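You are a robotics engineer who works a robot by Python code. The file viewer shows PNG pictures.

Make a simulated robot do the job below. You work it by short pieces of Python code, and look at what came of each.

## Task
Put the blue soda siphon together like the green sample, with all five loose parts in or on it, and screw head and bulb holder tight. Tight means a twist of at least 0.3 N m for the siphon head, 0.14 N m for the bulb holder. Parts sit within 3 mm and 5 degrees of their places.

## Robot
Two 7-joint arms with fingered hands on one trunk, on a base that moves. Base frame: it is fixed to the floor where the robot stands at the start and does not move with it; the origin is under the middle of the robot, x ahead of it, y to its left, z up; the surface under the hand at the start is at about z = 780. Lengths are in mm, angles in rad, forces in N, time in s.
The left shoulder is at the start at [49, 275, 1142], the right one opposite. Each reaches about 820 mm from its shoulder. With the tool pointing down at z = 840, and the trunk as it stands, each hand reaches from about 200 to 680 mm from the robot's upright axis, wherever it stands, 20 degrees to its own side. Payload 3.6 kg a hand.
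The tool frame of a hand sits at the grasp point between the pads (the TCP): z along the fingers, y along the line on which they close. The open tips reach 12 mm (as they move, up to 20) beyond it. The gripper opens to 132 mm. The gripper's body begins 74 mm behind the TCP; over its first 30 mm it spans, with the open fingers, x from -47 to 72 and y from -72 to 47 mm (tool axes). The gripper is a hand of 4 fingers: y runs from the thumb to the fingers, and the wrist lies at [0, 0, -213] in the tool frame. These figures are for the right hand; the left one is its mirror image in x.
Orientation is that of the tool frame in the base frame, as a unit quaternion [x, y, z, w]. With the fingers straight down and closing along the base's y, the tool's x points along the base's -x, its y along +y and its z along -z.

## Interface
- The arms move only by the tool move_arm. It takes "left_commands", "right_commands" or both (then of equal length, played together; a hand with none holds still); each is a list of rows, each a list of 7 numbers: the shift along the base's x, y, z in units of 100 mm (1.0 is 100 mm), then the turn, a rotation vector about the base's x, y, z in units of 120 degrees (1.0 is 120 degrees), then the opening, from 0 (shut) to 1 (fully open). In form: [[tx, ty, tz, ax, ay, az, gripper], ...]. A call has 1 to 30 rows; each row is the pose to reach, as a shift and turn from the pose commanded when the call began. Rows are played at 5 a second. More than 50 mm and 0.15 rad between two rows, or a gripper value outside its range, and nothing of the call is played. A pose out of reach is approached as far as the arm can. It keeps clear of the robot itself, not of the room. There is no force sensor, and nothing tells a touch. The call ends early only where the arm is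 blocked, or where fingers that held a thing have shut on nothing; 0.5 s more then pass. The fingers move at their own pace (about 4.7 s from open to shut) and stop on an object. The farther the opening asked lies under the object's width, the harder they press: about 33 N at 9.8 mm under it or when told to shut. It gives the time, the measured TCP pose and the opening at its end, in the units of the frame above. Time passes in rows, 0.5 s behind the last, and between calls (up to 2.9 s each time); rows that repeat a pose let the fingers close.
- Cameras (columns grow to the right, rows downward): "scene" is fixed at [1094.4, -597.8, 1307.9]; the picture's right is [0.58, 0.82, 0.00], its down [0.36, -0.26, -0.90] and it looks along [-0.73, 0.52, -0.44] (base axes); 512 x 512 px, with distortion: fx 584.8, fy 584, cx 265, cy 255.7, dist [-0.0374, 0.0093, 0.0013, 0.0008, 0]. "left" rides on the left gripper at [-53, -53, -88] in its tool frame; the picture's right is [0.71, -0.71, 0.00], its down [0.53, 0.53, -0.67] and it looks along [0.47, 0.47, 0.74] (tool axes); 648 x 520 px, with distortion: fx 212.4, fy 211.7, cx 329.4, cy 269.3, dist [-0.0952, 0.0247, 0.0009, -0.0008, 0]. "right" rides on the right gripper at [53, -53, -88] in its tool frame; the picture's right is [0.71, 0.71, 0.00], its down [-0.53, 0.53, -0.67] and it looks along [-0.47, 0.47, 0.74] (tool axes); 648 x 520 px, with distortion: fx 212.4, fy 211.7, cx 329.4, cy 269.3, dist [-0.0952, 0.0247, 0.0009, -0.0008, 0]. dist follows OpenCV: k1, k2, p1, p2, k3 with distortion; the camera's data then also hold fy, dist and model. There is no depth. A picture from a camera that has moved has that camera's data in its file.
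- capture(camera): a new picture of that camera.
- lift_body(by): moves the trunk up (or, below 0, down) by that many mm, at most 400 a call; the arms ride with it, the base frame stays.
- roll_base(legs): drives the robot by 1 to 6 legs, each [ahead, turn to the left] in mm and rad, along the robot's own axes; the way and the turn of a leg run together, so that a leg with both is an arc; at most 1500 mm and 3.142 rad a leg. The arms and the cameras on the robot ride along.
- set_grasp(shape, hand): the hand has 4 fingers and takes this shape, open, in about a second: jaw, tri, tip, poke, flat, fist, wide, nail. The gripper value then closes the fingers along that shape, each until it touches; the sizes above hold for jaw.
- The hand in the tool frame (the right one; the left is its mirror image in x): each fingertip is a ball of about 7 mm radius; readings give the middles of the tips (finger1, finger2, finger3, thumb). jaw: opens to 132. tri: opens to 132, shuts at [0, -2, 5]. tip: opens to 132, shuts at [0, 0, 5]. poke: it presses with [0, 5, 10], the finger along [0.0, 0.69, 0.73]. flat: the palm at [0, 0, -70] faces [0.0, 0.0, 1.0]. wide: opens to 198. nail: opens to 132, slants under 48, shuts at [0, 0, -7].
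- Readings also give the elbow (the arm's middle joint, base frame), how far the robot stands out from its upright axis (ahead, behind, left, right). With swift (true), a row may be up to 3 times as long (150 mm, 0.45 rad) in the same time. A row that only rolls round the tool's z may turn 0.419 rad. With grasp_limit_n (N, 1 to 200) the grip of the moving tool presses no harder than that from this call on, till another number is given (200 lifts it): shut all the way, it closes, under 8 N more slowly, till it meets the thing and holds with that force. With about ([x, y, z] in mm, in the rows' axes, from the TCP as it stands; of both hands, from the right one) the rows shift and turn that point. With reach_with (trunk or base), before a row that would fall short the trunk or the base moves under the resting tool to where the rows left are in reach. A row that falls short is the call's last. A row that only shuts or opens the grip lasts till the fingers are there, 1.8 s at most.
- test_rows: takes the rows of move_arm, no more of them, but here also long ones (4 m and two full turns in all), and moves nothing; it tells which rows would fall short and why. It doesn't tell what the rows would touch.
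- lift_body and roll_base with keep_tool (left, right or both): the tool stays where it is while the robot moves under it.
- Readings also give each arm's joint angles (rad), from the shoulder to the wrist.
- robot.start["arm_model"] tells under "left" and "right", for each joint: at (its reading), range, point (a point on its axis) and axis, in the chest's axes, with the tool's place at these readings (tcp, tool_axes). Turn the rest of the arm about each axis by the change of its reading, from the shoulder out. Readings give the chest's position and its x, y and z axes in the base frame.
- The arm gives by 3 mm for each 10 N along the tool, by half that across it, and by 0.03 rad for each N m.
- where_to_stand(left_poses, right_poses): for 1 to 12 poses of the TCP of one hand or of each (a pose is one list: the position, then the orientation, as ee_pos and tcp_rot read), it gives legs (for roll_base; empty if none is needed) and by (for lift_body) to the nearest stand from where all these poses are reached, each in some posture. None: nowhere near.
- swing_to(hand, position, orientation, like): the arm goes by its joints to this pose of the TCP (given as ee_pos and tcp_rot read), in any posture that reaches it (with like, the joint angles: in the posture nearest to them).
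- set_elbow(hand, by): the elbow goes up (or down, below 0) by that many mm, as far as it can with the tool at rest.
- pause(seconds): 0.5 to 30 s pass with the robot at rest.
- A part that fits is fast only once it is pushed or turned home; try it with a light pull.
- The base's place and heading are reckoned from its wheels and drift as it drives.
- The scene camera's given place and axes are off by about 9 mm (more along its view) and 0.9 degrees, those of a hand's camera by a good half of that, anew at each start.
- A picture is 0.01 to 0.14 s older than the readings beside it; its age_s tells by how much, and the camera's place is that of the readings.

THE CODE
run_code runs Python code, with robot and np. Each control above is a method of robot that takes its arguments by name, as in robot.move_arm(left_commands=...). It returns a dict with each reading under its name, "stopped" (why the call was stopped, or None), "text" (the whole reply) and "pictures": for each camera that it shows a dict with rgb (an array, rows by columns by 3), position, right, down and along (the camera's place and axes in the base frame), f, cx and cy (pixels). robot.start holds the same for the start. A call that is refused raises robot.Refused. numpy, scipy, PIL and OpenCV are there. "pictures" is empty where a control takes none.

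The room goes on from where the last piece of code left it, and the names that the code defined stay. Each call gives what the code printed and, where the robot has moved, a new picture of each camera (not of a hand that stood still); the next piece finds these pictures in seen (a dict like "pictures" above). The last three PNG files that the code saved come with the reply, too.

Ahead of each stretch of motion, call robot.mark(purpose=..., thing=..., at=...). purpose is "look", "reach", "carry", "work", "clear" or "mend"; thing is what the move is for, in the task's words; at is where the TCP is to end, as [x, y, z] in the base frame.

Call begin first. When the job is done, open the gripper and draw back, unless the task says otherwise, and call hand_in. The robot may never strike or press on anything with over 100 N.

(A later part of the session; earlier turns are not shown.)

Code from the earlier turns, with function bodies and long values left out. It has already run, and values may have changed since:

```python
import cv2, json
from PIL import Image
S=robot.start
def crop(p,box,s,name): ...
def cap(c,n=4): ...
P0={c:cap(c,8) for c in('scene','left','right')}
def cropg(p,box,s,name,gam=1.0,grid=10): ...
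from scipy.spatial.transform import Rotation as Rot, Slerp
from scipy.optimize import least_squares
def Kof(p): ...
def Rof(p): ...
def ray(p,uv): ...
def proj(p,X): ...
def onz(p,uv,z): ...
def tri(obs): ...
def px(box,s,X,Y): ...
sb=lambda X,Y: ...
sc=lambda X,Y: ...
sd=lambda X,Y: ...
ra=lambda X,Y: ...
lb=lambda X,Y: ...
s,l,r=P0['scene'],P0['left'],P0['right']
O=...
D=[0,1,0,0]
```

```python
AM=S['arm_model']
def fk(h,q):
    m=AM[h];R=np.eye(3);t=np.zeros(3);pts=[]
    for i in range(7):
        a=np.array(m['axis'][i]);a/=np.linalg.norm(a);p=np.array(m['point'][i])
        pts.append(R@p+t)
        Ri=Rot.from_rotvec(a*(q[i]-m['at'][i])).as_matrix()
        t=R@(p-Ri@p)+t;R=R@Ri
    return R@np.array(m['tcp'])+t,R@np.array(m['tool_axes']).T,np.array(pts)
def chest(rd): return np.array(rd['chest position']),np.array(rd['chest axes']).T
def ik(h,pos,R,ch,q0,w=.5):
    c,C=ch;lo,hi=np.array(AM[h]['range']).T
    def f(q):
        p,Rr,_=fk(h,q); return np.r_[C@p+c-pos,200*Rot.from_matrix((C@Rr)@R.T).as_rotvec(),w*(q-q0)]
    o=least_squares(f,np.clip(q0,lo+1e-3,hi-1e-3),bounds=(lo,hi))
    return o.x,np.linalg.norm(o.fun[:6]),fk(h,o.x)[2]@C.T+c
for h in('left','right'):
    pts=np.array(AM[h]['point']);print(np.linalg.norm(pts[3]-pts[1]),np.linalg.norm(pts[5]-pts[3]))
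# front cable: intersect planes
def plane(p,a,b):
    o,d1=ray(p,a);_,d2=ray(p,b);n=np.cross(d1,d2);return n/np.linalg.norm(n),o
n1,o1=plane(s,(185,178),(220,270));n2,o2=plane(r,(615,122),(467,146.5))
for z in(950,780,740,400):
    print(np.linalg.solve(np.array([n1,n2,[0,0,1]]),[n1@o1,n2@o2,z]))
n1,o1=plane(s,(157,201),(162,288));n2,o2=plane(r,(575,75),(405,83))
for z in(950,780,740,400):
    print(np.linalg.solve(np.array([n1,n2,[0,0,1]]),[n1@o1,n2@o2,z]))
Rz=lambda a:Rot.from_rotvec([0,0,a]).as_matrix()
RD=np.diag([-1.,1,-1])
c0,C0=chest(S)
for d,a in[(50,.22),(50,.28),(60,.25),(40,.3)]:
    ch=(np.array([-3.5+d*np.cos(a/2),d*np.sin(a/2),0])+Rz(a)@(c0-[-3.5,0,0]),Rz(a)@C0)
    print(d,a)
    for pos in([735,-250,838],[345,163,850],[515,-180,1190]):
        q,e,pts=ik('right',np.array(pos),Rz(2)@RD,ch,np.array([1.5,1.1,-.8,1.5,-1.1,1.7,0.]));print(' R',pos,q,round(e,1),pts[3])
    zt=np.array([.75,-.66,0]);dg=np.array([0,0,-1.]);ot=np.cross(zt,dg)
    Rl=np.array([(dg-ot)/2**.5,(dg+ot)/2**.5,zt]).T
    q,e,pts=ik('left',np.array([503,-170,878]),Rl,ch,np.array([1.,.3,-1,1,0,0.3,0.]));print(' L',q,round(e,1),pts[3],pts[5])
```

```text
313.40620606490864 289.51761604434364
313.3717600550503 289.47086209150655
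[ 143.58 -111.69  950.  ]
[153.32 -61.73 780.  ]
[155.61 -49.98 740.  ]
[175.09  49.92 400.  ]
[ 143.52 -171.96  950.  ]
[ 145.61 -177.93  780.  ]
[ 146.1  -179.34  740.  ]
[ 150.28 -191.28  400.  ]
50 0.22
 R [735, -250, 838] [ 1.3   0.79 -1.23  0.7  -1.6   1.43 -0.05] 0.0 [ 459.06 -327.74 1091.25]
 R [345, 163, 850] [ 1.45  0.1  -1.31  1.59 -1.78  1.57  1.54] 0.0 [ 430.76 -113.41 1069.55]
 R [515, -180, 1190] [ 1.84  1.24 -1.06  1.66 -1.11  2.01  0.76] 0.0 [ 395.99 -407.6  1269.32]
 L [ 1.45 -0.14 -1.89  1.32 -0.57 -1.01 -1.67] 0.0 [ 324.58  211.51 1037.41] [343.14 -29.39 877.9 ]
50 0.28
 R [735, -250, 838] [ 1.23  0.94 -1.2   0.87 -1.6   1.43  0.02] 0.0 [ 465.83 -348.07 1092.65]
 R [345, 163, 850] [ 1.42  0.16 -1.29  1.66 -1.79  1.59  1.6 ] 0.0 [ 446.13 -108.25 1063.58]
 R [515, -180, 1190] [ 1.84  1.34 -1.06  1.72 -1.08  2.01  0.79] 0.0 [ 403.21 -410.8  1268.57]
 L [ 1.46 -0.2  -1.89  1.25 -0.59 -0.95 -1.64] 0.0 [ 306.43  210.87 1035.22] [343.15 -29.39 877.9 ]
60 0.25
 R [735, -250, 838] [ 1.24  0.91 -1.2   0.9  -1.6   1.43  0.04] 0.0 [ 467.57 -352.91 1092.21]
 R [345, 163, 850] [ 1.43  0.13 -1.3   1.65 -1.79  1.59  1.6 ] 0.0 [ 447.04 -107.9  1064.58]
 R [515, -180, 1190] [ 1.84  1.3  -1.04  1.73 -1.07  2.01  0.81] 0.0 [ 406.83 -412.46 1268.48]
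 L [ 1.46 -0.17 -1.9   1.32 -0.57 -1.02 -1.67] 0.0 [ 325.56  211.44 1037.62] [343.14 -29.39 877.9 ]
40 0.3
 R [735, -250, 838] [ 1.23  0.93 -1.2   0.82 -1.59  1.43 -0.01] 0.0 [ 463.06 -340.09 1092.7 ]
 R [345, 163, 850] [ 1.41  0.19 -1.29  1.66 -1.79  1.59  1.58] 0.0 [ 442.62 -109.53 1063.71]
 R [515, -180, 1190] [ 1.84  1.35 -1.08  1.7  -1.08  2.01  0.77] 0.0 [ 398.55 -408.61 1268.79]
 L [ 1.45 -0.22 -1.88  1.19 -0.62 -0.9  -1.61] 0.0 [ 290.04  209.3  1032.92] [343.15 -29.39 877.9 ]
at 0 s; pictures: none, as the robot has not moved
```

```python
for d,a in[(0,.40),(0,.44),(15,.33),(15,.36),(25,.3),(20,.33)]:
    b=np.array([-3.5+d*np.cos(a/2),d*np.sin(a/2),0])
    ch=(b+Rz(a)@(c0-[-3.5,0,0]),Rz(a)@C0)
    print(d,a,'cable',b+Rz(a)@[150,-178,0])
    for pos in([735,-250,838],[345,163,850],[515,-180,1190],[584,-362,810]):
        q,e,pts=ik('right',np.array(pos),Rz(2)@RD,ch,np.array([1.5,1.1,-.8,1.5,-1.1,1.7,0.]));print(' R',pos,q,round(e,1),pts[3],round(np.linalg.norm(pts[5]-pts[1])))
    for an in(-.5,-.72):
      zt=np.array([np.cos(an),np.sin(an),0]);dg=np.array([0,0,-1.]);ot=np.cross(zt,dg)
      Rl=np.array([(dg-ot)/2**.5,(dg+ot)/2**.5,zt]).T
      for z in(878,1130):
        q,e,pts=ik('left',np.array([515,-180,z])-zt*(15 if z<900 else 0),Rl,ch,np.array([1.,.3,-1,1,0,0.3,0.]));print(' L',q,round(e,1),pts[3],pts[5])
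```

```text
0 0.4 cable [ 203.98 -105.54    0.  ]
 R [735, -250, 838] [ 1.22  0.95 -1.19  0.63 -1.56  1.42 -0.12] 0.0 [ 454.45 -308.08 1092.57] 589
 R [345, 163, 850] [ 1.37  0.33 -1.26  1.66 -1.79  1.59  1.55] 0.0 [ 432.61 -112.91 1063.44] 447
 R [515, -180, 1190] [ 1.87  1.45 -1.17  1.65 -1.11  2.01  0.7 ] 0.0 [ 382.68 -400.22 1269.45] 451
 R [584, -362, 810] [ 0.82  1.59 -1.18  1.58 -1.47  1.14  0.15] 0.0 [ 348.05 -480.44 1141.68] 463
 L [ 1.19 -0.4  -1.57  0.88 -0.76 -0.73 -1.92] 6.2 [190.19 179.91 976.57] [314.25 -63.78 881.47]
 L [ 2.38 -0.2  -1.84  1.21  0.24 -0.79 -1.5 ] 0.0 [ 194.16  140.   1265.41] [ 328.15  -77.96 1129.91]
 L [ 1.42 -0.36 -1.84  0.86 -0.83 -0.66 -1.42] 0.0 [ 214.07  186.83 1019.76] [343.64 -29.76 877.91]
 L [ 2.26 -0.11 -1.83  1.24 -0.15 -0.63 -1.32] 0.0 [ 213.38  178.39 1257.38] [ 354.92  -39.64 1129.91]
0 0.44 cable [208.03 -97.15   0.  ]
 R [735, -250, 838] [ 1.17  1.05 -1.17  0.75 -1.55  1.42 -0.07] 0.0 [ 458.21 -322.71 1094.67] 580
 R [345, 163, 850] [ 1.35  0.37 -1.24  1.71 -1.8   1.6   1.58] 0.0 [ 442.34 -109.61 1060.03] 438
 R [515, -180, 1190] [ 1.88  1.52 -1.19  1.69 -1.09  2.01  0.72] 0.0 [ 386.02 -401.93 1269.02] 443
 R [584, -362, 810] [ 0.8   1.66 -1.22  1.62 -1.43  1.08  0.14] 0.0 [ 353.31 -476.15 1155.4 ] 456
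 L [ 1.2  -0.4  -1.57  0.91 -0.75 -0.69 -1.92] 14.3 [183.91 187.35 978.51] [312.95 -54.74 885.96]
 L [ 2.39 -0.24 -1.83  1.17  0.23 -0.76 -1.49] 0.0 [ 185.42  137.26 1260.77] [ 328.15  -77.96 1129.91]
 L [ 1.35 -0.4  -1.76  0.79 -0.96 -0.57 -1.42] 0.0 [ 197.52  184.41 1006.77] [343.64 -29.75 877.91]
 L [ 2.27 -0.15 -1.81  1.19 -0.18 -0.59 -1.3 ] 0.0 [ 204.76  175.81 1251.77] [ 354.93  -39.64 1129.91]
15 0.33 cable [ 210.88 -117.33    0.  ]
 R [735, -250, 838] [ 1.27  0.86 -1.21  0.6  -1.57  1.43 -0.13] 0.0 [ 454.19 -307.45 1091.69] 591
 R [345, 163, 850] [ 1.41  0.24 -1.28  1.63 -1.79  1.58  1.53] 0.0 [ 428.37 -114.2  1066.26] 455
 R [515, -180, 1190] [ 1.85  1.36 -1.13  1.63 -1.12  2.01  0.71] 0.0 [ 385.17 -401.77 1269.57] 453
 R [584, -362, 810] [ 0.86  1.51 -1.15  1.58 -1.53  1.19  0.17] 0.0 [ 345.64 -488.8  1127.38] 463
 L [ 1.49 -0.39 -1.92  0.99 -0.39 -1.01 -1.66] 0.0 [ 242.02  161.63 1034.37] [314.98 -70.78 877.9 ]
 L [ 2.38 -0.13 -1.84  1.34  0.28 -0.9  -1.51] 0.0 [ 220.63  145.19 1279.77] [ 328.15  -77.97 1129.91]
 L [ 1.43 -0.26 -1.86  1.04 -0.7  -0.78 -1.54] 0.0 [ 253.88  201.56 1027.09] [343.64 -29.76 877.91]
 L [ 2.28 -0.03 -1.84  1.38 -0.07 -0.73 -1.37] 0.0 [ 240.31  184.12 1273.48] [ 354.92  -39.64 1129.91]
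15 0.36 cable [ 214.35 -111.06    0.  ]
 R [735, -250, 838] [ 1.23  0.94 -1.2   0.7  -1.57  1.42 -0.08] 0.0 [ 457.35 -320.55 1092.73] 583
 R [345, 163, 850] [ 1.39  0.27 -1.27  1.66 -1.79  1.59  1.56] 0.0 [ 435.92 -111.84 1063.55] 448
 R [515, -180, 1190] [ 1.86  1.41 -1.13  1.67 -1.1   2.01  0.73] 0.0 [ 388.28 -403.34 1269.22] 447
 R [584, -362, 810] [ 0.84  1.57 -1.17  1.61 -1.5   1.16  0.17] 0.0 [ 349.18 -487.17 1136.91] 458
 L [ 1.4  -0.4  -1.83  0.95 -0.49 -0.94 -1.74] 0.0 [ 229.93  169.12 1015.87] [314.98 -70.78 877.9 ]
 L [ 2.39 -0.16 -1.83  1.31  0.27 -0.87 -1.51] 0.0 [ 214.14  144.14 1276.5 ] [ 328.15  -77.97 1129.91]
 L [ 1.43 -0.3  -1.85  1.   -0.73 -0.75 -1.52] 0.0 [ 244.29  198.79 1025.28] [343.64 -29.76 877.91]
 L [ 2.28 -0.06 -1.83  1.35 -0.09 -0.71 -1.36] 0.0 [ 233.63  182.86 1269.91] [ 354.92  -39.64 1129.91]
25 0.3 cable [ 217.12 -121.99    0.  ]
 R [735, -250, 838] [ 1.27  0.85 -1.22  0.64 -1.58  1.43 -0.1 ] 0.0 [ 455.74 -314.55 1091.67] 588
 R [345, 163, 850] [ 1.42  0.2  -1.29  1.62 -1.78  1.58  1.54] 0.0 [ 429.56 -113.83 1066.89] 457
 R [515, -180, 1190] [ 1.85  1.33 -1.11  1.64 -1.11  2.01  0.73] 0.0 [ 388.45 -403.59 1269.47] 452
 R [584, -362, 810] [ 0.87  1.49 -1.14  1.6  -1.55  1.21  0.18] 0.0 [ 346.17 -493.02 1123.3 ] 460
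 L [ 1.51 -0.36 -1.93  1.07 -0.35 -1.08 -1.67] 0.0 [ 261.98  163.49 1039.54] [314.98 -70.78 877.9 ]
 L [ 2.39 -0.1  -1.84  1.41  0.3  -0.95 -1.52] 0.0 [ 234.28  146.38 1287.  ] [ 328.15  -77.97 1129.91]
 L [ 1.44 -0.22 -1.87  1.13 -0.65 -0.85 -1.59] 0.0 [ 274.14  206.23 1030.54] [343.64 -29.76 877.91]
 L [ 2.29 -0.   -1.84  1.45 -0.04 -0.79 -1.39] 0.0 [ 254.62  185.95 1281.14] [ 354.92  -39.64 1129.91]
20 0.33 cable [ 215.81 -116.5     0.  ]
 R [735, -250, 838] [ 1.25  0.9  -1.21  0.67 -1.57  1.43 -0.09] 0.0 [ 456.6  -317.86 1092.14] 586
 R [345, 163, 850] [ 1.4   0.24 -1.28  1.64 -1.79  1.58  1.55] 0.0 [ 432.79 -112.85 1065.18] 452
 R [515, -180, 1190] [ 1.85  1.37 -1.12  1.65 -1.11  2.01  0.73] 0.0 [ 388.45 -403.51 1269.35] 449
 R [584, -362, 810] [ 0.85  1.53 -1.15  1.61 -1.53  1.19  0.18] 0.0 [ 347.61 -490.33 1129.94] 459
 L [ 1.5  -0.39 -1.93  1.01 -0.38 -1.03 -1.66] 0.0 [ 247.4   162.32 1035.75] [314.98 -70.78 877.9 ]
 L [ 2.39 -0.13 -1.84  1.36  0.28 -0.91 -1.51] 0.0 [ 224.27  145.55 1281.8 ] [ 328.15  -77.97 1129.91]
 L [ 1.44 -0.26 -1.86  1.06 -0.69 -0.8  -1.55] 0.0 [ 259.34  203.01 1028.02] [343.64 -29.76 877.91]
 L [ 2.29 -0.03 -1.84  1.4  -0.06 -0.75 -1.38] 0.0 [ 244.11  184.62 1275.67] [ 354.92  -39.64 1129.91]
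at 0 s; pictures: none, as the robot has not moved
```

```python
V=[]  # calibration views
def addview(name,c,rd,p=None,n=4):
    p=p or cap(c,n); p['rd']=rd; p['cam']=c; p['name']=name; W[name]=p; return p
W={}
for c in P0: addview(c[0]+'0',c,S,P0[c])
def show(rd):
    for k,v in rd.items():
        if k not in('pictures','text','arm_model'): print(k,v)
robot.mark(purpose='reach',thing='riser tube',at=[395,191,1101])
rd=robot.roll_base(legs=[[20,0.33]]); show(rd)
for c in P0: addview(c[0]+'1',c,rd,n=6)
```

```text
stopped None
t 2.1
left_ee_pos [395.5, 174.3, 1102.4]
left_tcp_rot [-0.164, 0.986, 0.0, 0.0]
left_width 131.8
left_shape jaw
left_fingertips [[-73.8, -0.1, 5.1], [0.4, 73.0, 4.6], [72.5, 0.0, 5.0], [-0.2, -72.6, 4.9]]
left_joint angles [1.831, 0.642, -1.094, 1.597, -1.258, 1.808, -0.161]
left_elbow [241.5, 407.3, 1237.9]
right_ee_pos [488.4, -163.6, 1142.5]
right_tcp_rot [-0.164, 0.987, -0.001, -0.001]
right_width 131.9
right_shape jaw
right_fingertips [[71.8, 0.1, 4.5], [1.0, 71.6, 5.7], [-72.0, 0.1, 5.8], [-0.1, -73.0, 5.2]]
right_joint angles [1.587, 1.272, -0.827, 1.85, -1.159, 2.012, 2.637]
right_elbow [418.3, -410.4, 1221.1]
trunk travel left (down, up) [-395.0, 281.0]
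robot x, y, heading [18.5, -15.3, 0.331]
stands out [496.0, 261.0, 388.0, 576.0]
chest position [29.0, -9.7, 1116.2]
chest axes [[0.9453, 0.3236, -0.0411], [-0.3239, 0.9461, 0.0], [0.0388, 0.0133, 0.9992]]
at 2 s; pictures: scene, right, left
```

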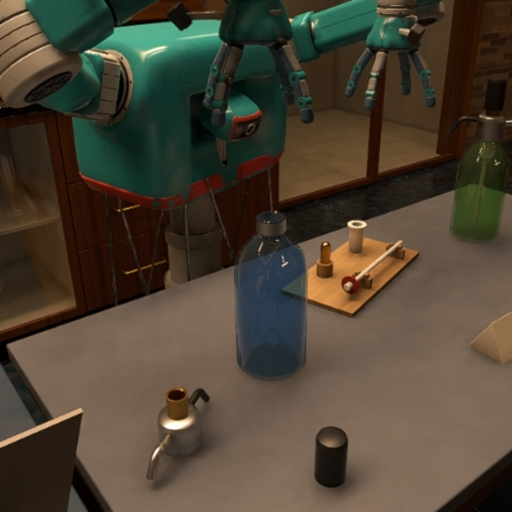

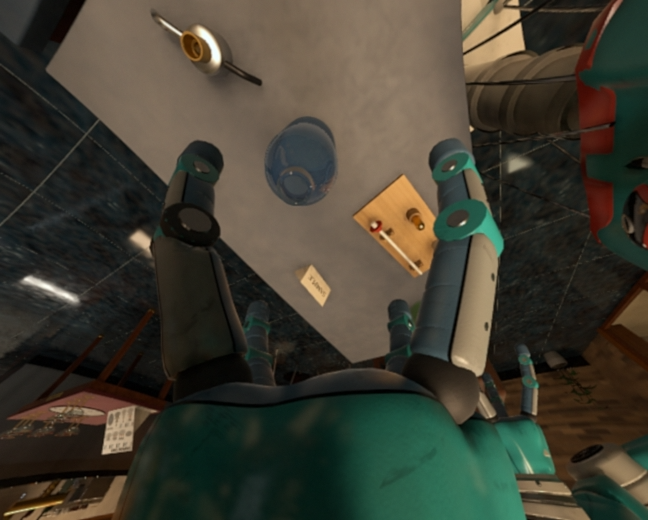

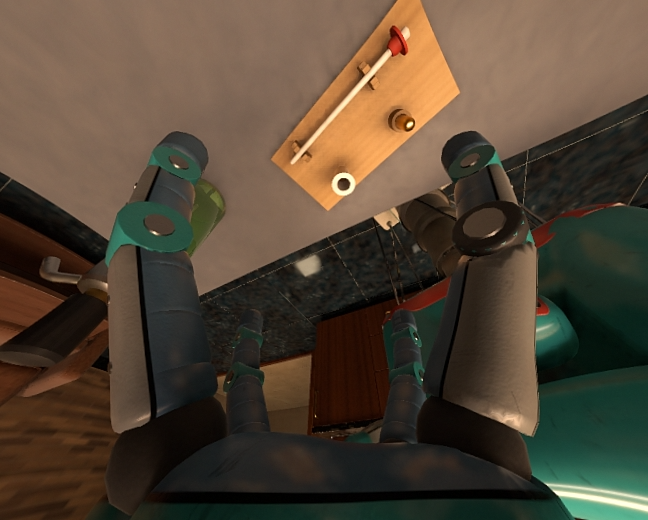

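```python
cropg(W['r1'],(255,105,455,315),6,'a.png',.75)
cropg(W['l1'],(260,0,470,220),5.5,'b.png',1)
cropg(W['s1'],(195,50,445,135),6,'c.png',.65)
def TR(rd,h): return np.array(rd[h+'_ee_pos']),Rot.from_quat(rd[h+'_tcp_rot']).as_matrix()
for n in('l0','l1','r0','r1'):
    p=W[n];t,R=TR(p['rd'],p['cam']);print(n,R.T@(p['position']-t),Rot.from_matrix(R.T@Rof(p)).as_rotvec()*1000)
```

```text
l0 [-55.38 -53.   -89.49] [-694.56  288.35 -750.33]
l1 [-54.17 -52.67 -86.7 ] [-693.02  284.84 -749.61]
r0 [ 54.4 -53.1 -86.7] [-693.18 -286.27  749.96]
r1 [ 53.88 -52.39 -85.59] [-695.81 -287.4   748.22]
at 2 s; pictures: a.png, b.png, c.png
```

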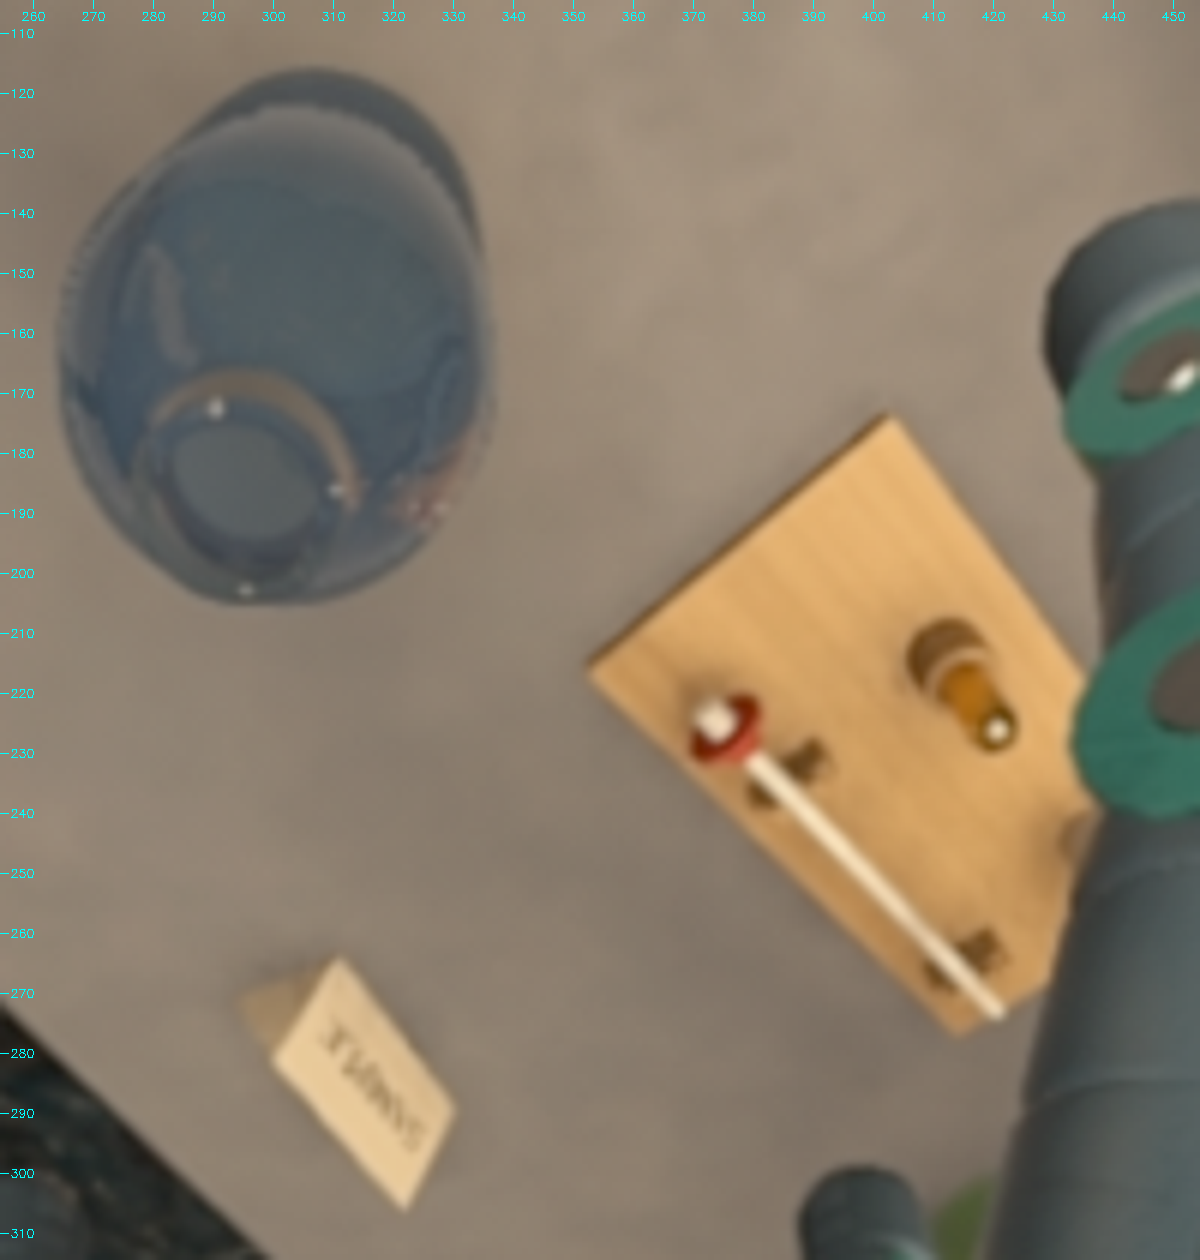

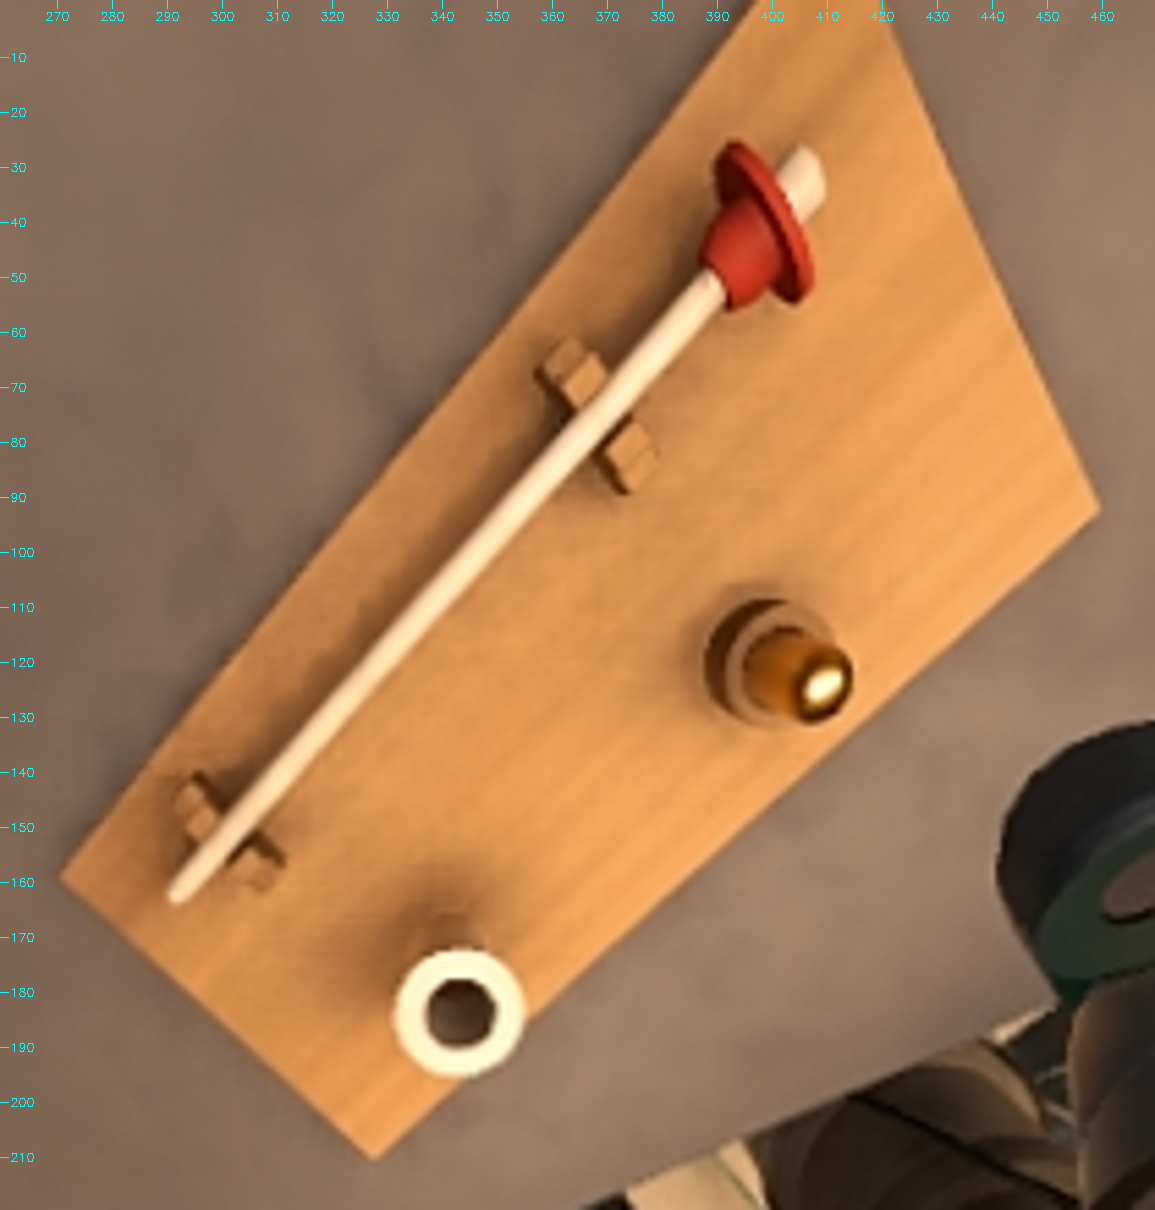

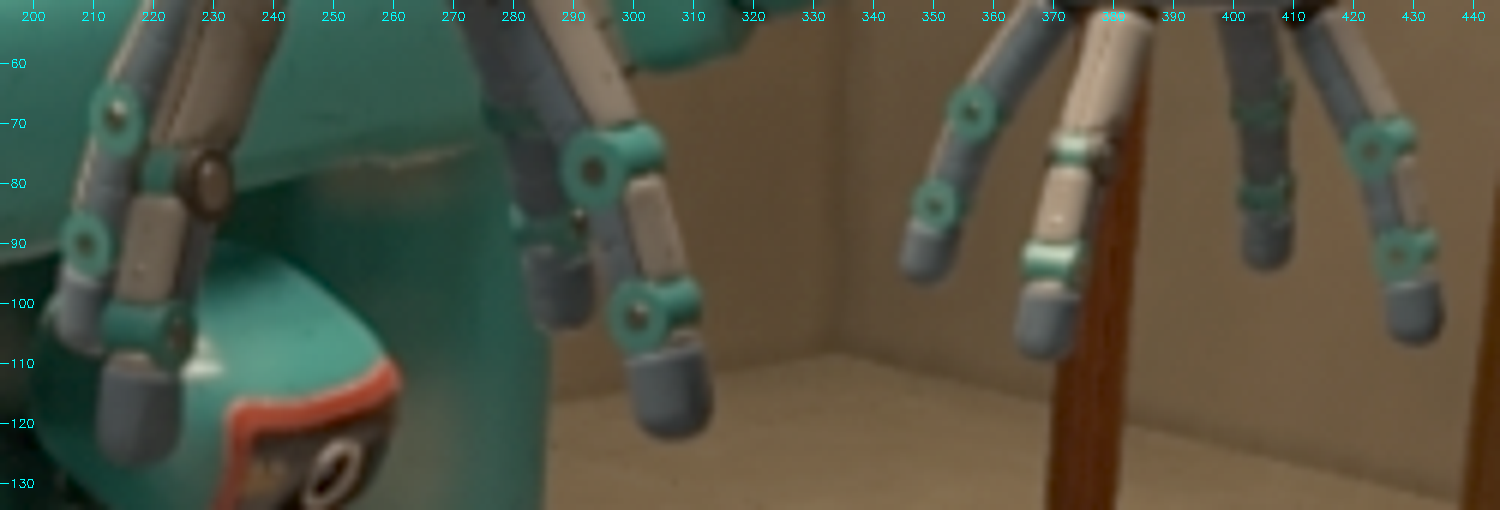

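```python
def mosaic(items,name,s,gam=.7,cols=4):
    # items: (p,x0,y0,w,h) same size
    tiles=[]
    for p,x0,y0,w,h in items:
        a=(255*(p['rgb']/255.)**gam).astype(np.uint8)
        im=np.array(Image.fromarray(a).crop((x0,y0,x0+w,y0+h)).resize((w*s,h*s),Image.BICUBIC))
        im[0]=255;im[:,0]=255;tiles.append(im)
    while len(tiles)%cols: tiles.append(tiles[0]*0)
    Image.fromarray(np.vstack([np.hstack(tiles[i:i+cols]) for i in range(0,len(tiles),cols)])).save(name)
    w,h=items[0][3:]
    def f(X,Y):
        i=int(Y//(h*s))*cols+int(X//(w*s)); p,x0,y0=items[i][:3]
        return p['name'],(x0+(X%(w*s))/s-.5,y0+(Y%(h*s))/s-.5)
    return f
L,R_=W['l1'],W['r1']
m1=mosaic([(L,158,142,40,40),(L,139,205,40,40),(L,450,140,40,40),(L,464,204,40,40),(R_,182,147,40,40),(R_,174,201,40,40),(R_,430,146,40,40),(R_,438,198,40,40)],'a.png',8,.6)
m2=mosaic([(L,215,305,55,95),(L,380,305,55,95),(R_,230,290,55,95),(R_,375,290,55,95)],'b.png',7,.6)
m3=mosaic([(W['r1'],175,25,40,40),(W['r1'],28,50,40,40),(W['r1'],335,345,40,40),(W['r1'],240,62,40,40),(W['s0'],-10,325,40,40),(W['s0'],465,335,40,40),(W['s0'],472,303,40,40),(W['l0'],0,226,40,40),(W['l0'],60,60,40,40),(W['l0'],120,80,40,40),(W['l0'],140,-5,40,40),(W['l0'],215,315,40,40)],'c.png',8,.6)
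```

```text
at 2 s; pictures: a.png, b.png, c.png
```

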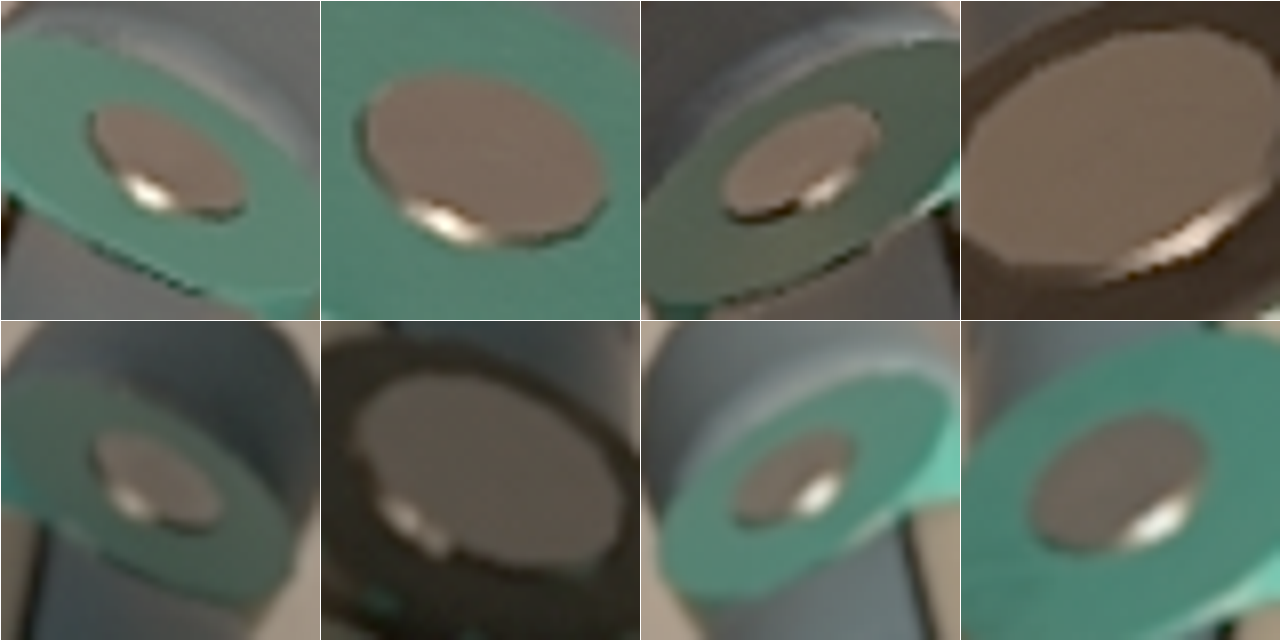

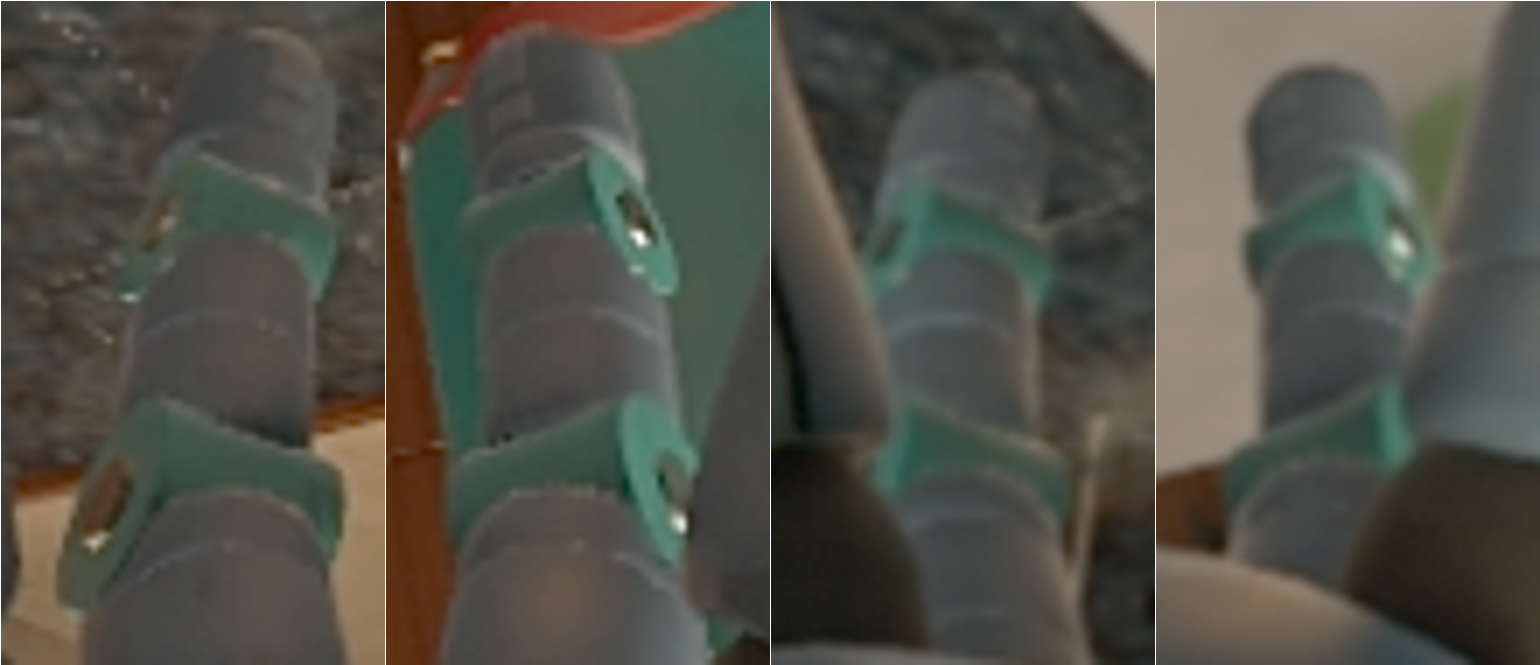

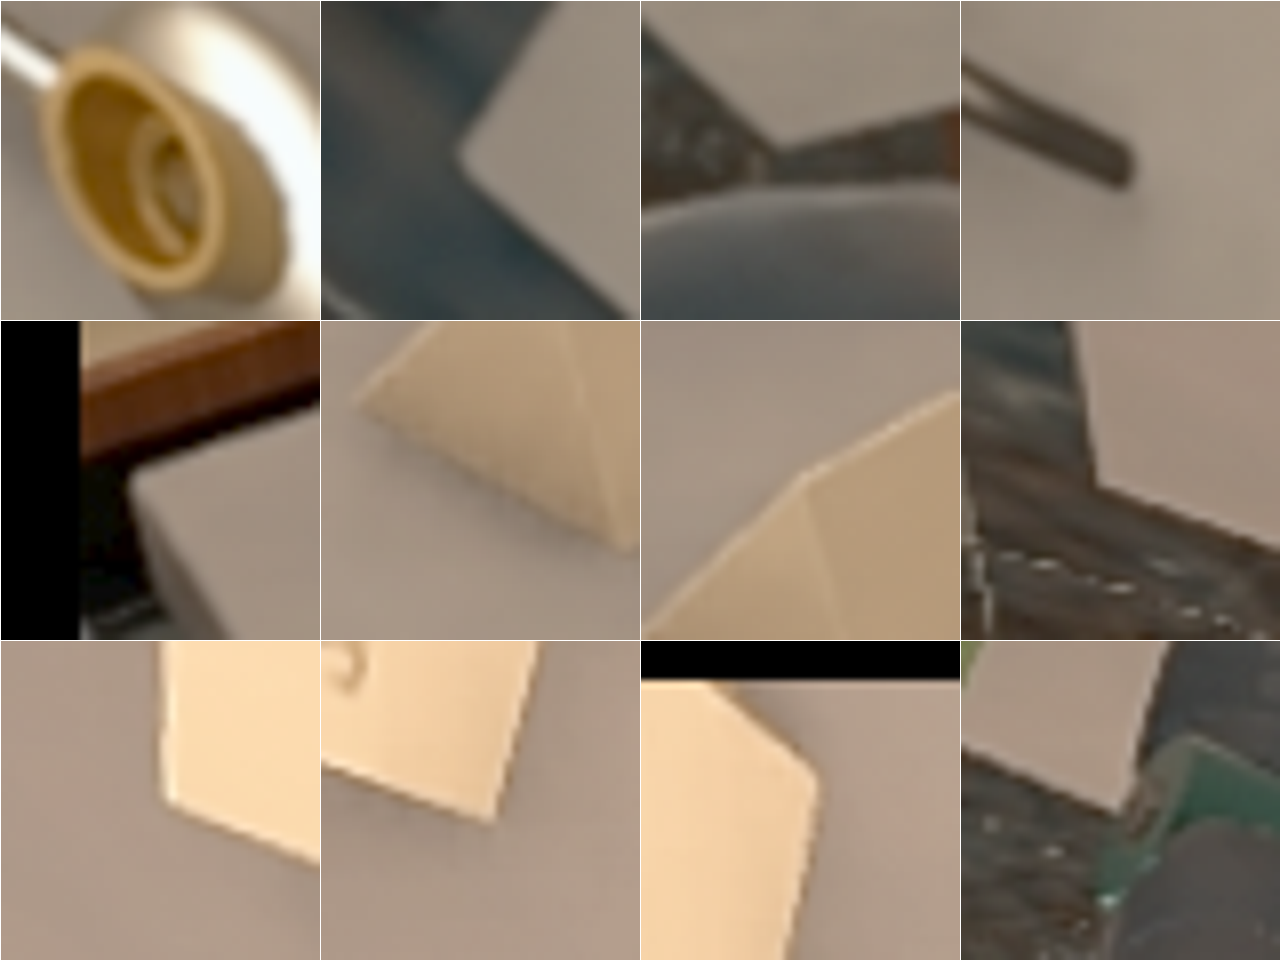

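```python
def nomM(h):
    sg=1 if h=='right' else -1
    al=np.array([-sg*.4724,.4724,.7441]);al/=np.linalg.norm(al);ri=np.array([1,sg,0])/2**.5
    return np.array([sg*53.03,-53.03,-87.6]),np.array([ri,np.cross(al,ri),al]).T
def toolpose(p):
    h=p['cam'];t,R=TR(p['rd'],h);m,M=nomM(h)
    R2=Rof(p)@M.T;Rm=Rot.from_matrix([R,R2]).mean([1,1.5]).as_matrix();t2=p['position']-Rm@m
    return (t+t2)/2,Rm
OB=[]  # (view, point name, uv, sigma)
def ob(v,f,sig=.5,**kw):
    for k,xy in kw.items(): OB.append((v,k,f(*xy),sig))
def obm(m,sig=.5,**kw):
    for k,xy in kw.items():
        for q in (xy if isinstance(xy,list) else [xy]):
            v,uv=m(*q);OB.append((v,k,uv,sig))
ob('s0',sb,bA=(578,872),bC=(1112,373),sleeve=(617,153),bulb=(366,328),rtop=(536,660),rend=(968,292))
ob('s0',sd,bB=(398,583),neck=(332,112));ob('s0',sc,sock=(258,136));ob('s0',sc,1.2,holder=(1110,372),lever=(423,163))
ob('l0',lb,bA=(389,73),bB=(884,381),bC=(84,1015),bD=(449,1160),sleeve=(426,1060),bulb=(617,698),rtop=(443,280),rend=(170,1022))
ob('r0',ra,bA=(947,520),bB=(1128,297),rtop=(1052,543),neck=(665,706),sock=(165,214),c1=(818,741),c2=(940,821),c3=(917,914),c4=(784,837))
ob('r0',ra,1,holder=(239,566),lever=(408,172),c5=(747,788))
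f=lambda X,Y:px((255,105),6,X,Y)
ob('r1',f,bA=(586,668),bB=(891,415),bC=(960,1037),rtop=(711,718),rend=(998,1013),bulb=(995,727),c1=(339,956),c2=(458,1108),c3=(405,1212),c4=(271,1059))
ob('r1',f,1,neck=(248,499),c5=(236,996))
f=lambda X,Y:px((260,0),5.5,X,Y)
ob('l1',f,bB=(1102,509),bC=(59,877),bD=(374,1162),sleeve=(460,1013),bulb=(817,685),rtop=(811,171),rend=(176,896))
obm(m3,sock=(133,169),tFR=(456,155),tFL=[(780,152),(1099,484)],tNR=(127,479),c1=[(352,401),(822,777)],c5=(628,552),c4=(803,479),c3=(165,802),c2=(495,824),tNL=(1120,812))
obm(m3,1,lever=(1125,170)); OB.append(('s0','tNL',(473,183),1))
# hand marks: (view, hand-view giving tool pose or None, joint(0 mid,1 distal,2 tip), finger dir, cap dir, uv, sig)
HB=[];X_,Y_=np.array([1.,0,0]),np.array([0,1.,0])
def hb(m,xy,j,fd,cd,sig=.7): v,uv=m(*xy);HB.append((v,None,j,fd,cd,uv,sig))
hb(m1,(167,155),1,-X_,-Y_);hb(m1,(484,154),0,-X_,-Y_);hb(m1,(802,156),1,-Y_,-X_)
hb(m1,(156,477),1,-Y_,X_);hb(m1,(795,474),1,X_,-Y_);hb(m1,(1118,477),0,X_,-Y_)
hb(m2,(158,222),1,Y_,-X_);hb(m2,(106,502),0,Y_,-X_);hb(m2,(637,217),1,X_,-Y_);hb(m2,(675,492),0,X_,-Y_)
hb(m2,(888,240),1,-X_,-Y_);hb(m2,(1400,226),1,Y_,X_)
f=lambda X,Y:px((195,50),6,X,Y)
for hv,j,fd,cd,xy in[('r1',0,X_,-Y_,(116,117)),('r1',1,X_,-Y_,(85,243)),('r1',0,-X_,-Y_,(592,171)),('r1',1,-X_,-Y_,(637,317)),('r1',2,-Y_,X_,(138,428)),('r1',2,-X_,X_,(674,402)),('r1',2,Y_,X_,(561,297)),
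  ('l1',0,X_,-Y_,(971,112)),('l1',1,X_,-Y_,(935,206)),('l1',0,-X_,-Y_,(1371,150)),('l1',1,-X_,-Y_,(1397,254)),('l1',2,X_,X_,(925,259)),('l1',2,-Y_,X_,(1044,331)),('l1',2,Y_,X_,(1266,246)),('l1',2,-X_,X_,(1416,319))]:
    HB.append(('s0',hv,j,fd,cd,f(*xy),.6 if j<2 else 1))
f=lambda X,Y:px((40,0),3.6,X,Y)
for hv,j,fd,cd,xy in[('r0',1,-Y_,-X_,(113,377)),('r0',1,Y_,-X_,(496,328)),('r0',0,Y_,-X_,(466,254)),('r0',2,-Y_,X_,(102,433)),('r0',2,X_,X_,(232,365)),('r0',2,-X_,X_,(405,438)),('r0',2,Y_,X_,(503,375)),('l0',2,-Y_,X_,(966,416)),('l0',2,-X_,X_,(1222,425))]:
    HB.append(('s0',hv,j,fd,cd,f(*xy),.8 if j<2 else 1.1))
PLANE={'T':['tFR','tFL','tNR','tNL','c1','c2','c5'],'B':['bA','bB','bC','bD']}
PAR={'scene':np.zeros(6),'left':np.zeros(6),'right':np.zeros(6),'drift':np.zeros(3),'fg':np.array([62,-43,70,-14,8.5,8.5]),'zz':np.array([780.,786])}
rv=lambda v:Rot.from_rotvec(np.array(v)*1e-3).as_matrix()
def vtool(v,Q):
    p=W[v]
    if 'tp' not in p: p['tp']=toolpose(p)
    t,R=p['tp'];e=Q.get('v_'+v,np.zeros(6));t=t+e[:3];R=rv(e[3:])@R
    if v in('l0','r0'):
        d=Q['drift'];Z=rv([0,0,d[2]]);t=Z@t+[d[0],d[1],0];R=Z@R
    return t,R
def cam(v,Q=None):
    Q=Q or PAR;p=W[v];c=p['cam'];e=Q[c]
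    if c=='scene': o=p['position']+e[:3];R=Rof(p)@rv(e[3:])
    else:
        t,Rt=vtool(v,Q);m,M=nomM(c);o=t+Rt@(m+e[:3]);R=Rt@M@rv(e[3:])
    q=dict(p);q.update(position=o,right=R[:,0],down=R[:,1],along=R[:,2]);return q
EXTRA=[]
def bundle(verbose=True,showp=None):
    global PAR
    vs=sorted({o[0] for o in OB}|{o[0] for o in HB}|{o[1] for o in HB if o[1]})
    for v in vs:
        if W[v]['cam']!='scene': PAR.setdefault('v_'+v,np.zeros(6))
    for k in {o[1] for o in OB}:
        if k not in PAR:
            oo=[(cam(o[0]),o[2]) for o in OB if o[1]==k]
            PAR[k]=tri(oo)[0] if len(oo)>1 else onz(*oo[0],780)
    keys=list(PAR);ix=np.cumsum([0]+[len(PAR[k]) for k in keys])
    un=lambda x:{k:x[ix[i]:ix[i+1]] for i,k in enumerate(keys)}
    byv={v:[o for o in OB if o[0]==v] for v in vs}
    def res(x,rep=False):
        Q=un(x);C={v:cam(v,Q) for v in vs};out=[]
        for v in vs:
            oo=byv[v]
            if not oo: continue
            e=(proj(C[v],[Q[o[1]] for o in oo])-[o[2] for o in oo]);out.append((e/np.array([o[3] for o in oo])[:,None]).ravel())
            if rep:
                for o,ee in zip(oo,e):
                    if np.linalg.norm(ee)>2*o[3]: print(' res',v,o[1],ee)
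        g=Q['fg'];TT={v:vtool(v,Q) for v in {o[1] or o[0] for o in HB}}
        for v,hv,j,fd,cd,uv,sg in HB:
            X=fd*72.6+[0,0,5] if j==2 else fd*g[2*j]+cd*g[4+j]+[0,0,g[2*j+1]]
            t,R=TT[hv or v];e=proj(C[v],t+R@X)[0]-uv;out.append(e/sg)
            if rep and np.linalg.norm(e)>2*sg: print(' hres',v,hv,j,fd,e)
        out+=[Q['scene']/[6,6,6,10,10,10],Q['left']/[3,3,3,6,6,6],Q['right']/[3,3,3,6,6,6],Q['drift']/[4,4,10],[(Q['zz'][0]-780)/3]]
        out+=[Q[k]/[.6,.6,.6,1.2,1.2,1.2] for k in keys if k[:2]=='v_']
        out+=[[(Q[k][2]-Q['zz'][0])/.7 for k in PLANE['T'] if k in Q],[(Q[k][2]-Q['zz'][1])/.1 for k in PLANE['B']]]
        out+=[fn(Q,C) for fn in EXTRA]
        return np.concatenate(out)
    o=least_squares(res,np.concatenate([PAR[k] for k in keys]),loss='soft_l1',f_scale=2,max_nfev=15)
    PAR=un(o.x);sd_=un(np.sqrt(np.diag(np.linalg.pinv(o.jac.T@o.jac))))
    print('cost',2*o.cost,'dof',len(o.fun)-len(o.x));res(o.x,True)
    for k in keys:
        if (showp is None and k[:2]!='v_') or (showp and k in showp): print(k,PAR[k],'+-',sd_[k])
import time; t0=time.time(); bundle(); print(time.time()-t0)
```

```text
cost 900.5131638103471 dof 141
 res l0 c3 [-0.58  1.62]
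 res l0 c2 [-1.26  2.13]
 res l0 tNL [-0.44 -1.46]
 res l1 bD [-1.41 -0.18]
 res r0 bB [0.14 1.26]
 res r0 rtop [-1.3   0.01]
 res r0 c3 [-0.97 -0.87]
 res r1 rtop [-0.78 -1.04]
 res r1 c2 [-1.14 -0.28]
 res r1 c3 [-1.37 -1.13]
 res s0 sleeve [ 0.73 -1.23]
 res s0 neck [-2.5  -1.45]
 res s0 holder [-3.73 -0.95]
 res s0 tNR [-7.1  -0.05]
 res s0 c1 [-1.64 -0.23]
 res s0 c5 [-3.4  -0.41]
 res s0 c4 [-3.97 -0.16]
 res s0 tNL [-2.04 -5.24]
 hres l1 None 1 [-0. -1. -0.] [-0.29  1.46]
 hres s0 r1 2 [-0. -1. -0.] [2.03 2.  ]
 hres s0 r1 2 [-1. -0. -0.] [-1.32  2.62]
 hres s0 r1 2 [0. 1. 0.] [0.34 2.61]
 hres s0 l1 2 [1. 0. 0.] [2.13 1.79]
 hres s0 l1 2 [-0. -1. -0.] [1.05 1.9 ]
 hres s0 l1 2 [0. 1. 0.] [0.36 2.08]
 hres s0 r0 1 [-0. -1. -0.] [ 1.7  -0.06]
 hres s0 r0 2 [-0. -1. -0.] [3.07 0.84]
 hres s0 r0 2 [1. 0. 0.] [1.76 1.95]
 hres s0 l0 2 [-0. -1. -0.] [1.05 2.13]
 hres s0 l0 2 [-1. -0. -0.] [-0.98  2.01]
scene [-1.92 10.79 -6.99 -1.41  3.6   6.7 ] +- [3.22 3.54 2.76 3.   2.66 2.06]
left [4.52 2.43 4.66 2.2  2.1  0.79] +- [0.42 0.43 0.81 2.7  2.56 1.86]
right [ 0.95  1.08 -6.41 -2.34 -1.15  3.25] +- [0.45 0.4  0.86 2.11 2.26 2.34]
drift [-2.4 -3.8 -1.8] +- [1.01 2.64 2.38]
fg [ 59.72 -42.56  69.94 -15.48   7.84   7.13] +- [0.39 0.72 0.42 0.69 0.28 0.22]
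zz [781.65 789.82] +- [1.69 1.84]
c2 [678.79 228.66 761.99] +- [4.03 6.73 7.05]
sock [ 590.84 -358.56  850.95] +- [1.42 2.8  1.71]
c1 [670.04  92.83 781.39] +- [1.51 2.83 1.65]
rend [400.26 233.49 818.41] +- [1.24 3.07 2.39]
tNR [ 244.59 -492.02  780.2 ] +- [ 9.77 12.72  2.08]
c4 [699.09  89.64 838.01] +- [1.92 3.42 1.79]
c5 [728.2   92.47 781.31] +- [2.43 3.83 1.78]
rtop [471.09  24.27 815.4 ] +- [1.05 2.66 1.73]
bD [285.38 228.83 789.77] +- [1.77 3.26 1.84]
c3 [709.19 225.95 821.73] +- [4.4  5.62 6.03]
holder [ 732.09 -246.13  832.88] +- [2.92 4.02 3.17]
lever [ 547.67 -296.45  785.85] +- [1.75 2.9  2.6 ]
bC [417.91 271.12 789.77] +- [1.27 3.17 1.84]
bulb [378.93  55.29 848.17] +- [1.07 2.66 1.69]
sleeve [342.37 168.95 852.28] +- [1.42 2.89 2.53]
bB [375.24 -42.2  789.75] +- [1.13 2.66 1.84]
tFR [ 847.77 -458.74  782.17] +- [3.06 3.37 1.86]
tNL [250.75 653.16 822.11] +- [ 7.26 17.72 10.01]
tFL [810.93 740.18 784.48] +- [3.85 8.1  2.91]
neck [ 521.69 -175.14 1010.67] +- [1.39 2.74 1.67]
bA [508.28   3.   787.45] +- [1.17 2.69 1.81]
2.711290121078491
at 2 s; pictures: none, as the robot has not moved
```

```python
_ls=least_squares
import scipy.optimize as so
def least_squares(*a,**k):
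    if k.get('max_nfev')==15: k=dict(max_nfev=30,x_scale='jac')
    return so.least_squares(*a,**k)
bundle()
```

```text
cost 99.99725903051609 dof 141
 res l0 rtop [-0.5   0.92]
 res r0 rtop [-1.12 -0.48]
scene [-10.99  17.24 -13.64  -1.13   9.44  10.83] +- [2.44 1.65 1.73 2.05 2.06 1.64]
left [5.22 3.27 7.61 6.53 3.13 1.62] +- [0.35 0.34 0.56 2.31 2.21 1.53]
right [ 0.42  1.29 -3.32 -4.65 -0.1   7.02] +- [0.37 0.32 0.61 1.65 1.94 2.  ]
drift [-0.94 -0.45  1.18] +- [0.79 1.19 2.  ]
fg [ 59.11 -39.57  69.31 -12.86   7.35   6.89] +- [0.32 0.5  0.33 0.48 0.24 0.19]
zz [779.04 786.66] +- [1.3  1.11]
c2 [668.18 217.46 778.96] +- [1.32 1.62 1.46]
sock [ 590.29 -351.67  851.47] +- [1.11 1.1  1.18]
c1 [670.58  97.42 778.89] +- [1.09 1.15 1.23]
rend [401.05 238.24 813.15] +- [1.06 1.34 1.58]
tNR [ 250.34 -471.96  779.04] +- [3.33 1.69 1.48]
c4 [701.66  96.09 835.14] +- [1.18 1.5  1.39]
c5 [730.19  98.16 779.03] +- [1.39 1.87 1.4 ]
rtop [472.05  28.98 813.71] +- [0.84 0.91 1.16]
bD [285.81 229.89 786.66] +- [1.43 1.4  1.11]
c3 [698.02 217.96 834.86] +- [2.4  2.6  3.19]
holder [ 734.9  -241.34  834.58] +- [2.04 1.92 2.29]
lever [ 548.71 -289.93  785.24] +- [1.51 1.36 2.12]
bC [418.99 274.83 786.67] +- [1.08 1.42 1.11]
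bulb [380.53  59.82 845.65] +- [0.88 0.9  1.22]
sleeve [342.83 173.74 846.31] +- [1.14 1.13 1.56]
bB [376.93 -37.25 786.66] +- [0.91 0.98 1.11]
tFR [ 846.36 -452.35  779.04] +- [2.5  1.79 1.48]
tNL [221.77 728.1  779.2 ] +- [3.27 5.22 1.47]
tFL [811.61 749.55 779.05] +- [2.62 5.07 1.48]
neck [ 524.97 -168.35 1006.14] +- [0.87 0.85 0.88]
bA [509.26   7.59 786.66] +- [0.94 1.01 1.11]
at 2 s; pictures: none, as the robot has not moved
```

```python
CMD={'left':[vtool('l1',PAR)[0],Rz(.331)@RD,1.],'right':[vtool('r1',PAR)[0],Rz(.331)@RD,1.]}
from scipy.interpolate import PchipInterpolator
def plan(h,wps,step=35,rstep=.12,n=None,ease=True,gfast=False):
    t0,R0,g0=CMD[h];ts=[t0];Rs=[R0];gs=[g0]
    for w in wps:
        ts.append(ts[-1] if w[0] is None else np.array(w[0],float));Rs.append(Rs[-1] if w[1] is None else w[1]);gs.append(gs[-1] if w[2] is None else w[2])
    seg=[max(np.linalg.norm(ts[i+1]-ts[i])/(wps[i][3] if len(wps[i])>3 else step),Rot.from_matrix(Rs[i+1]@Rs[i].T).magnitude()/rstep,1e-3) for i in range(len(wps))]
    u=np.r_[0,np.cumsum(seg)];N=n or max(1,int(np.ceil(u[-1]*(1.2 if ease else 1))))
    x=np.arange(1,N+1)/N
    if ease:
        a=.16;x=np.where(x<a,x*x/(2*a),np.where(x>1-a,1-a-(1-x)**2/(2*a),x-a/2))/(1-a)
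    x=np.clip(x*u[-1],0,u[-1])
    T=PchipInterpolator(u,np.array(ts))(x);RR=Slerp(u,Rot.from_matrix(Rs))(x).as_matrix();G=np.interp(x,u,gs)
    if gfast: G[:]=gs[-1]
    return [(T[i],RR[i],float(G[i])) for i in range(N)]
def rows(h,pl):
    t0,R0,_=CMD[h];out=[];prev=np.zeros(3)
    for t,R,g in pl:
        v=Rot.from_matrix(R@R0.T).as_rotvec();a=np.linalg.norm(v)
        if a>1e-6: v=min([v*(a+k*2*np.pi)/a for k in(-1,0,1)],key=lambda z:np.linalg.norm(z-prev))
        prev=v;out.append([float(z) for z in[*((t-t0)/100),*(v/np.radians(120)),g]])
    return out
def test(**pl): print(robot.test_rows(**{h+'_commands':rows(h,p) for h,p in pl.items()})['text'])
def st(h):
    t,R=TR(rd,h);print(h,'pos',t,'err',t-CMD[h][0],'rot err mrad',Rot.from_matrix(R@CMD[h][1].T).as_rotvec()*1e3,'w',rd[h+'_width'],'\n  tips',rd[h+'_fingertips'],'\n  q',rd[h+'_joint angles'],'elbow',rd[h+'_elbow'])
LOG=[]
def go(left=None,right=None,quiet=False,**kw):
    global rd
    pl={h:p for h,p in(('left',left),('right',right)) if p};N=max(len(p) for p in pl.values())
    pl={h:p+[p[-1]]*(N-len(p)) for h,p in pl.items()}
    for i in range(0,N,30):
        rd=robot.move_arm(**{h+'_commands':rows(h,p[i:i+30]) for h,p in pl.items()},**kw)
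        if rd['stopped']: print('STOPPED',rd['text']);return False
        for h,p in pl.items(): CMD[h]=list(p[i:i+30][-1])
        LOG.append((dict(CMD),{k:v for k,v in rd.items() if k!='pictures'}))
    if not quiet:
        print('t',rd['t'],'chest',rd['chest position'],{k:v for k,v in rd.items() if k not in S})
        for h in pl: st(h)
    return True
def look(n,*cs):
    for c in cs: addview(c[0]+str(n),c,rd)
u=PAR['rtop']-PAR['rend'];u[2]=0;u/=np.linalg.norm(u)
RL=Rz(np.arctan2(u[1],u[0])+np.pi/4)@RD
gp=PAR['rtop']-100*u
pl=plan('left',[([gp[0],gp[1],885],RL,.33)],step=18);print(len(pl),gp);test(left=pl)
```

```text
16 [439.92 123.68 813.71]
every row is in reach
left fingertips at the last pose, as now bent (base frame): [[504.0, 90.0, 881.0], [471.0, 188.0, 881.0], [373.0, 155.0, 881.0], [406.0, 57.0, 881.0]]
at 2 s; pictures: scene
```

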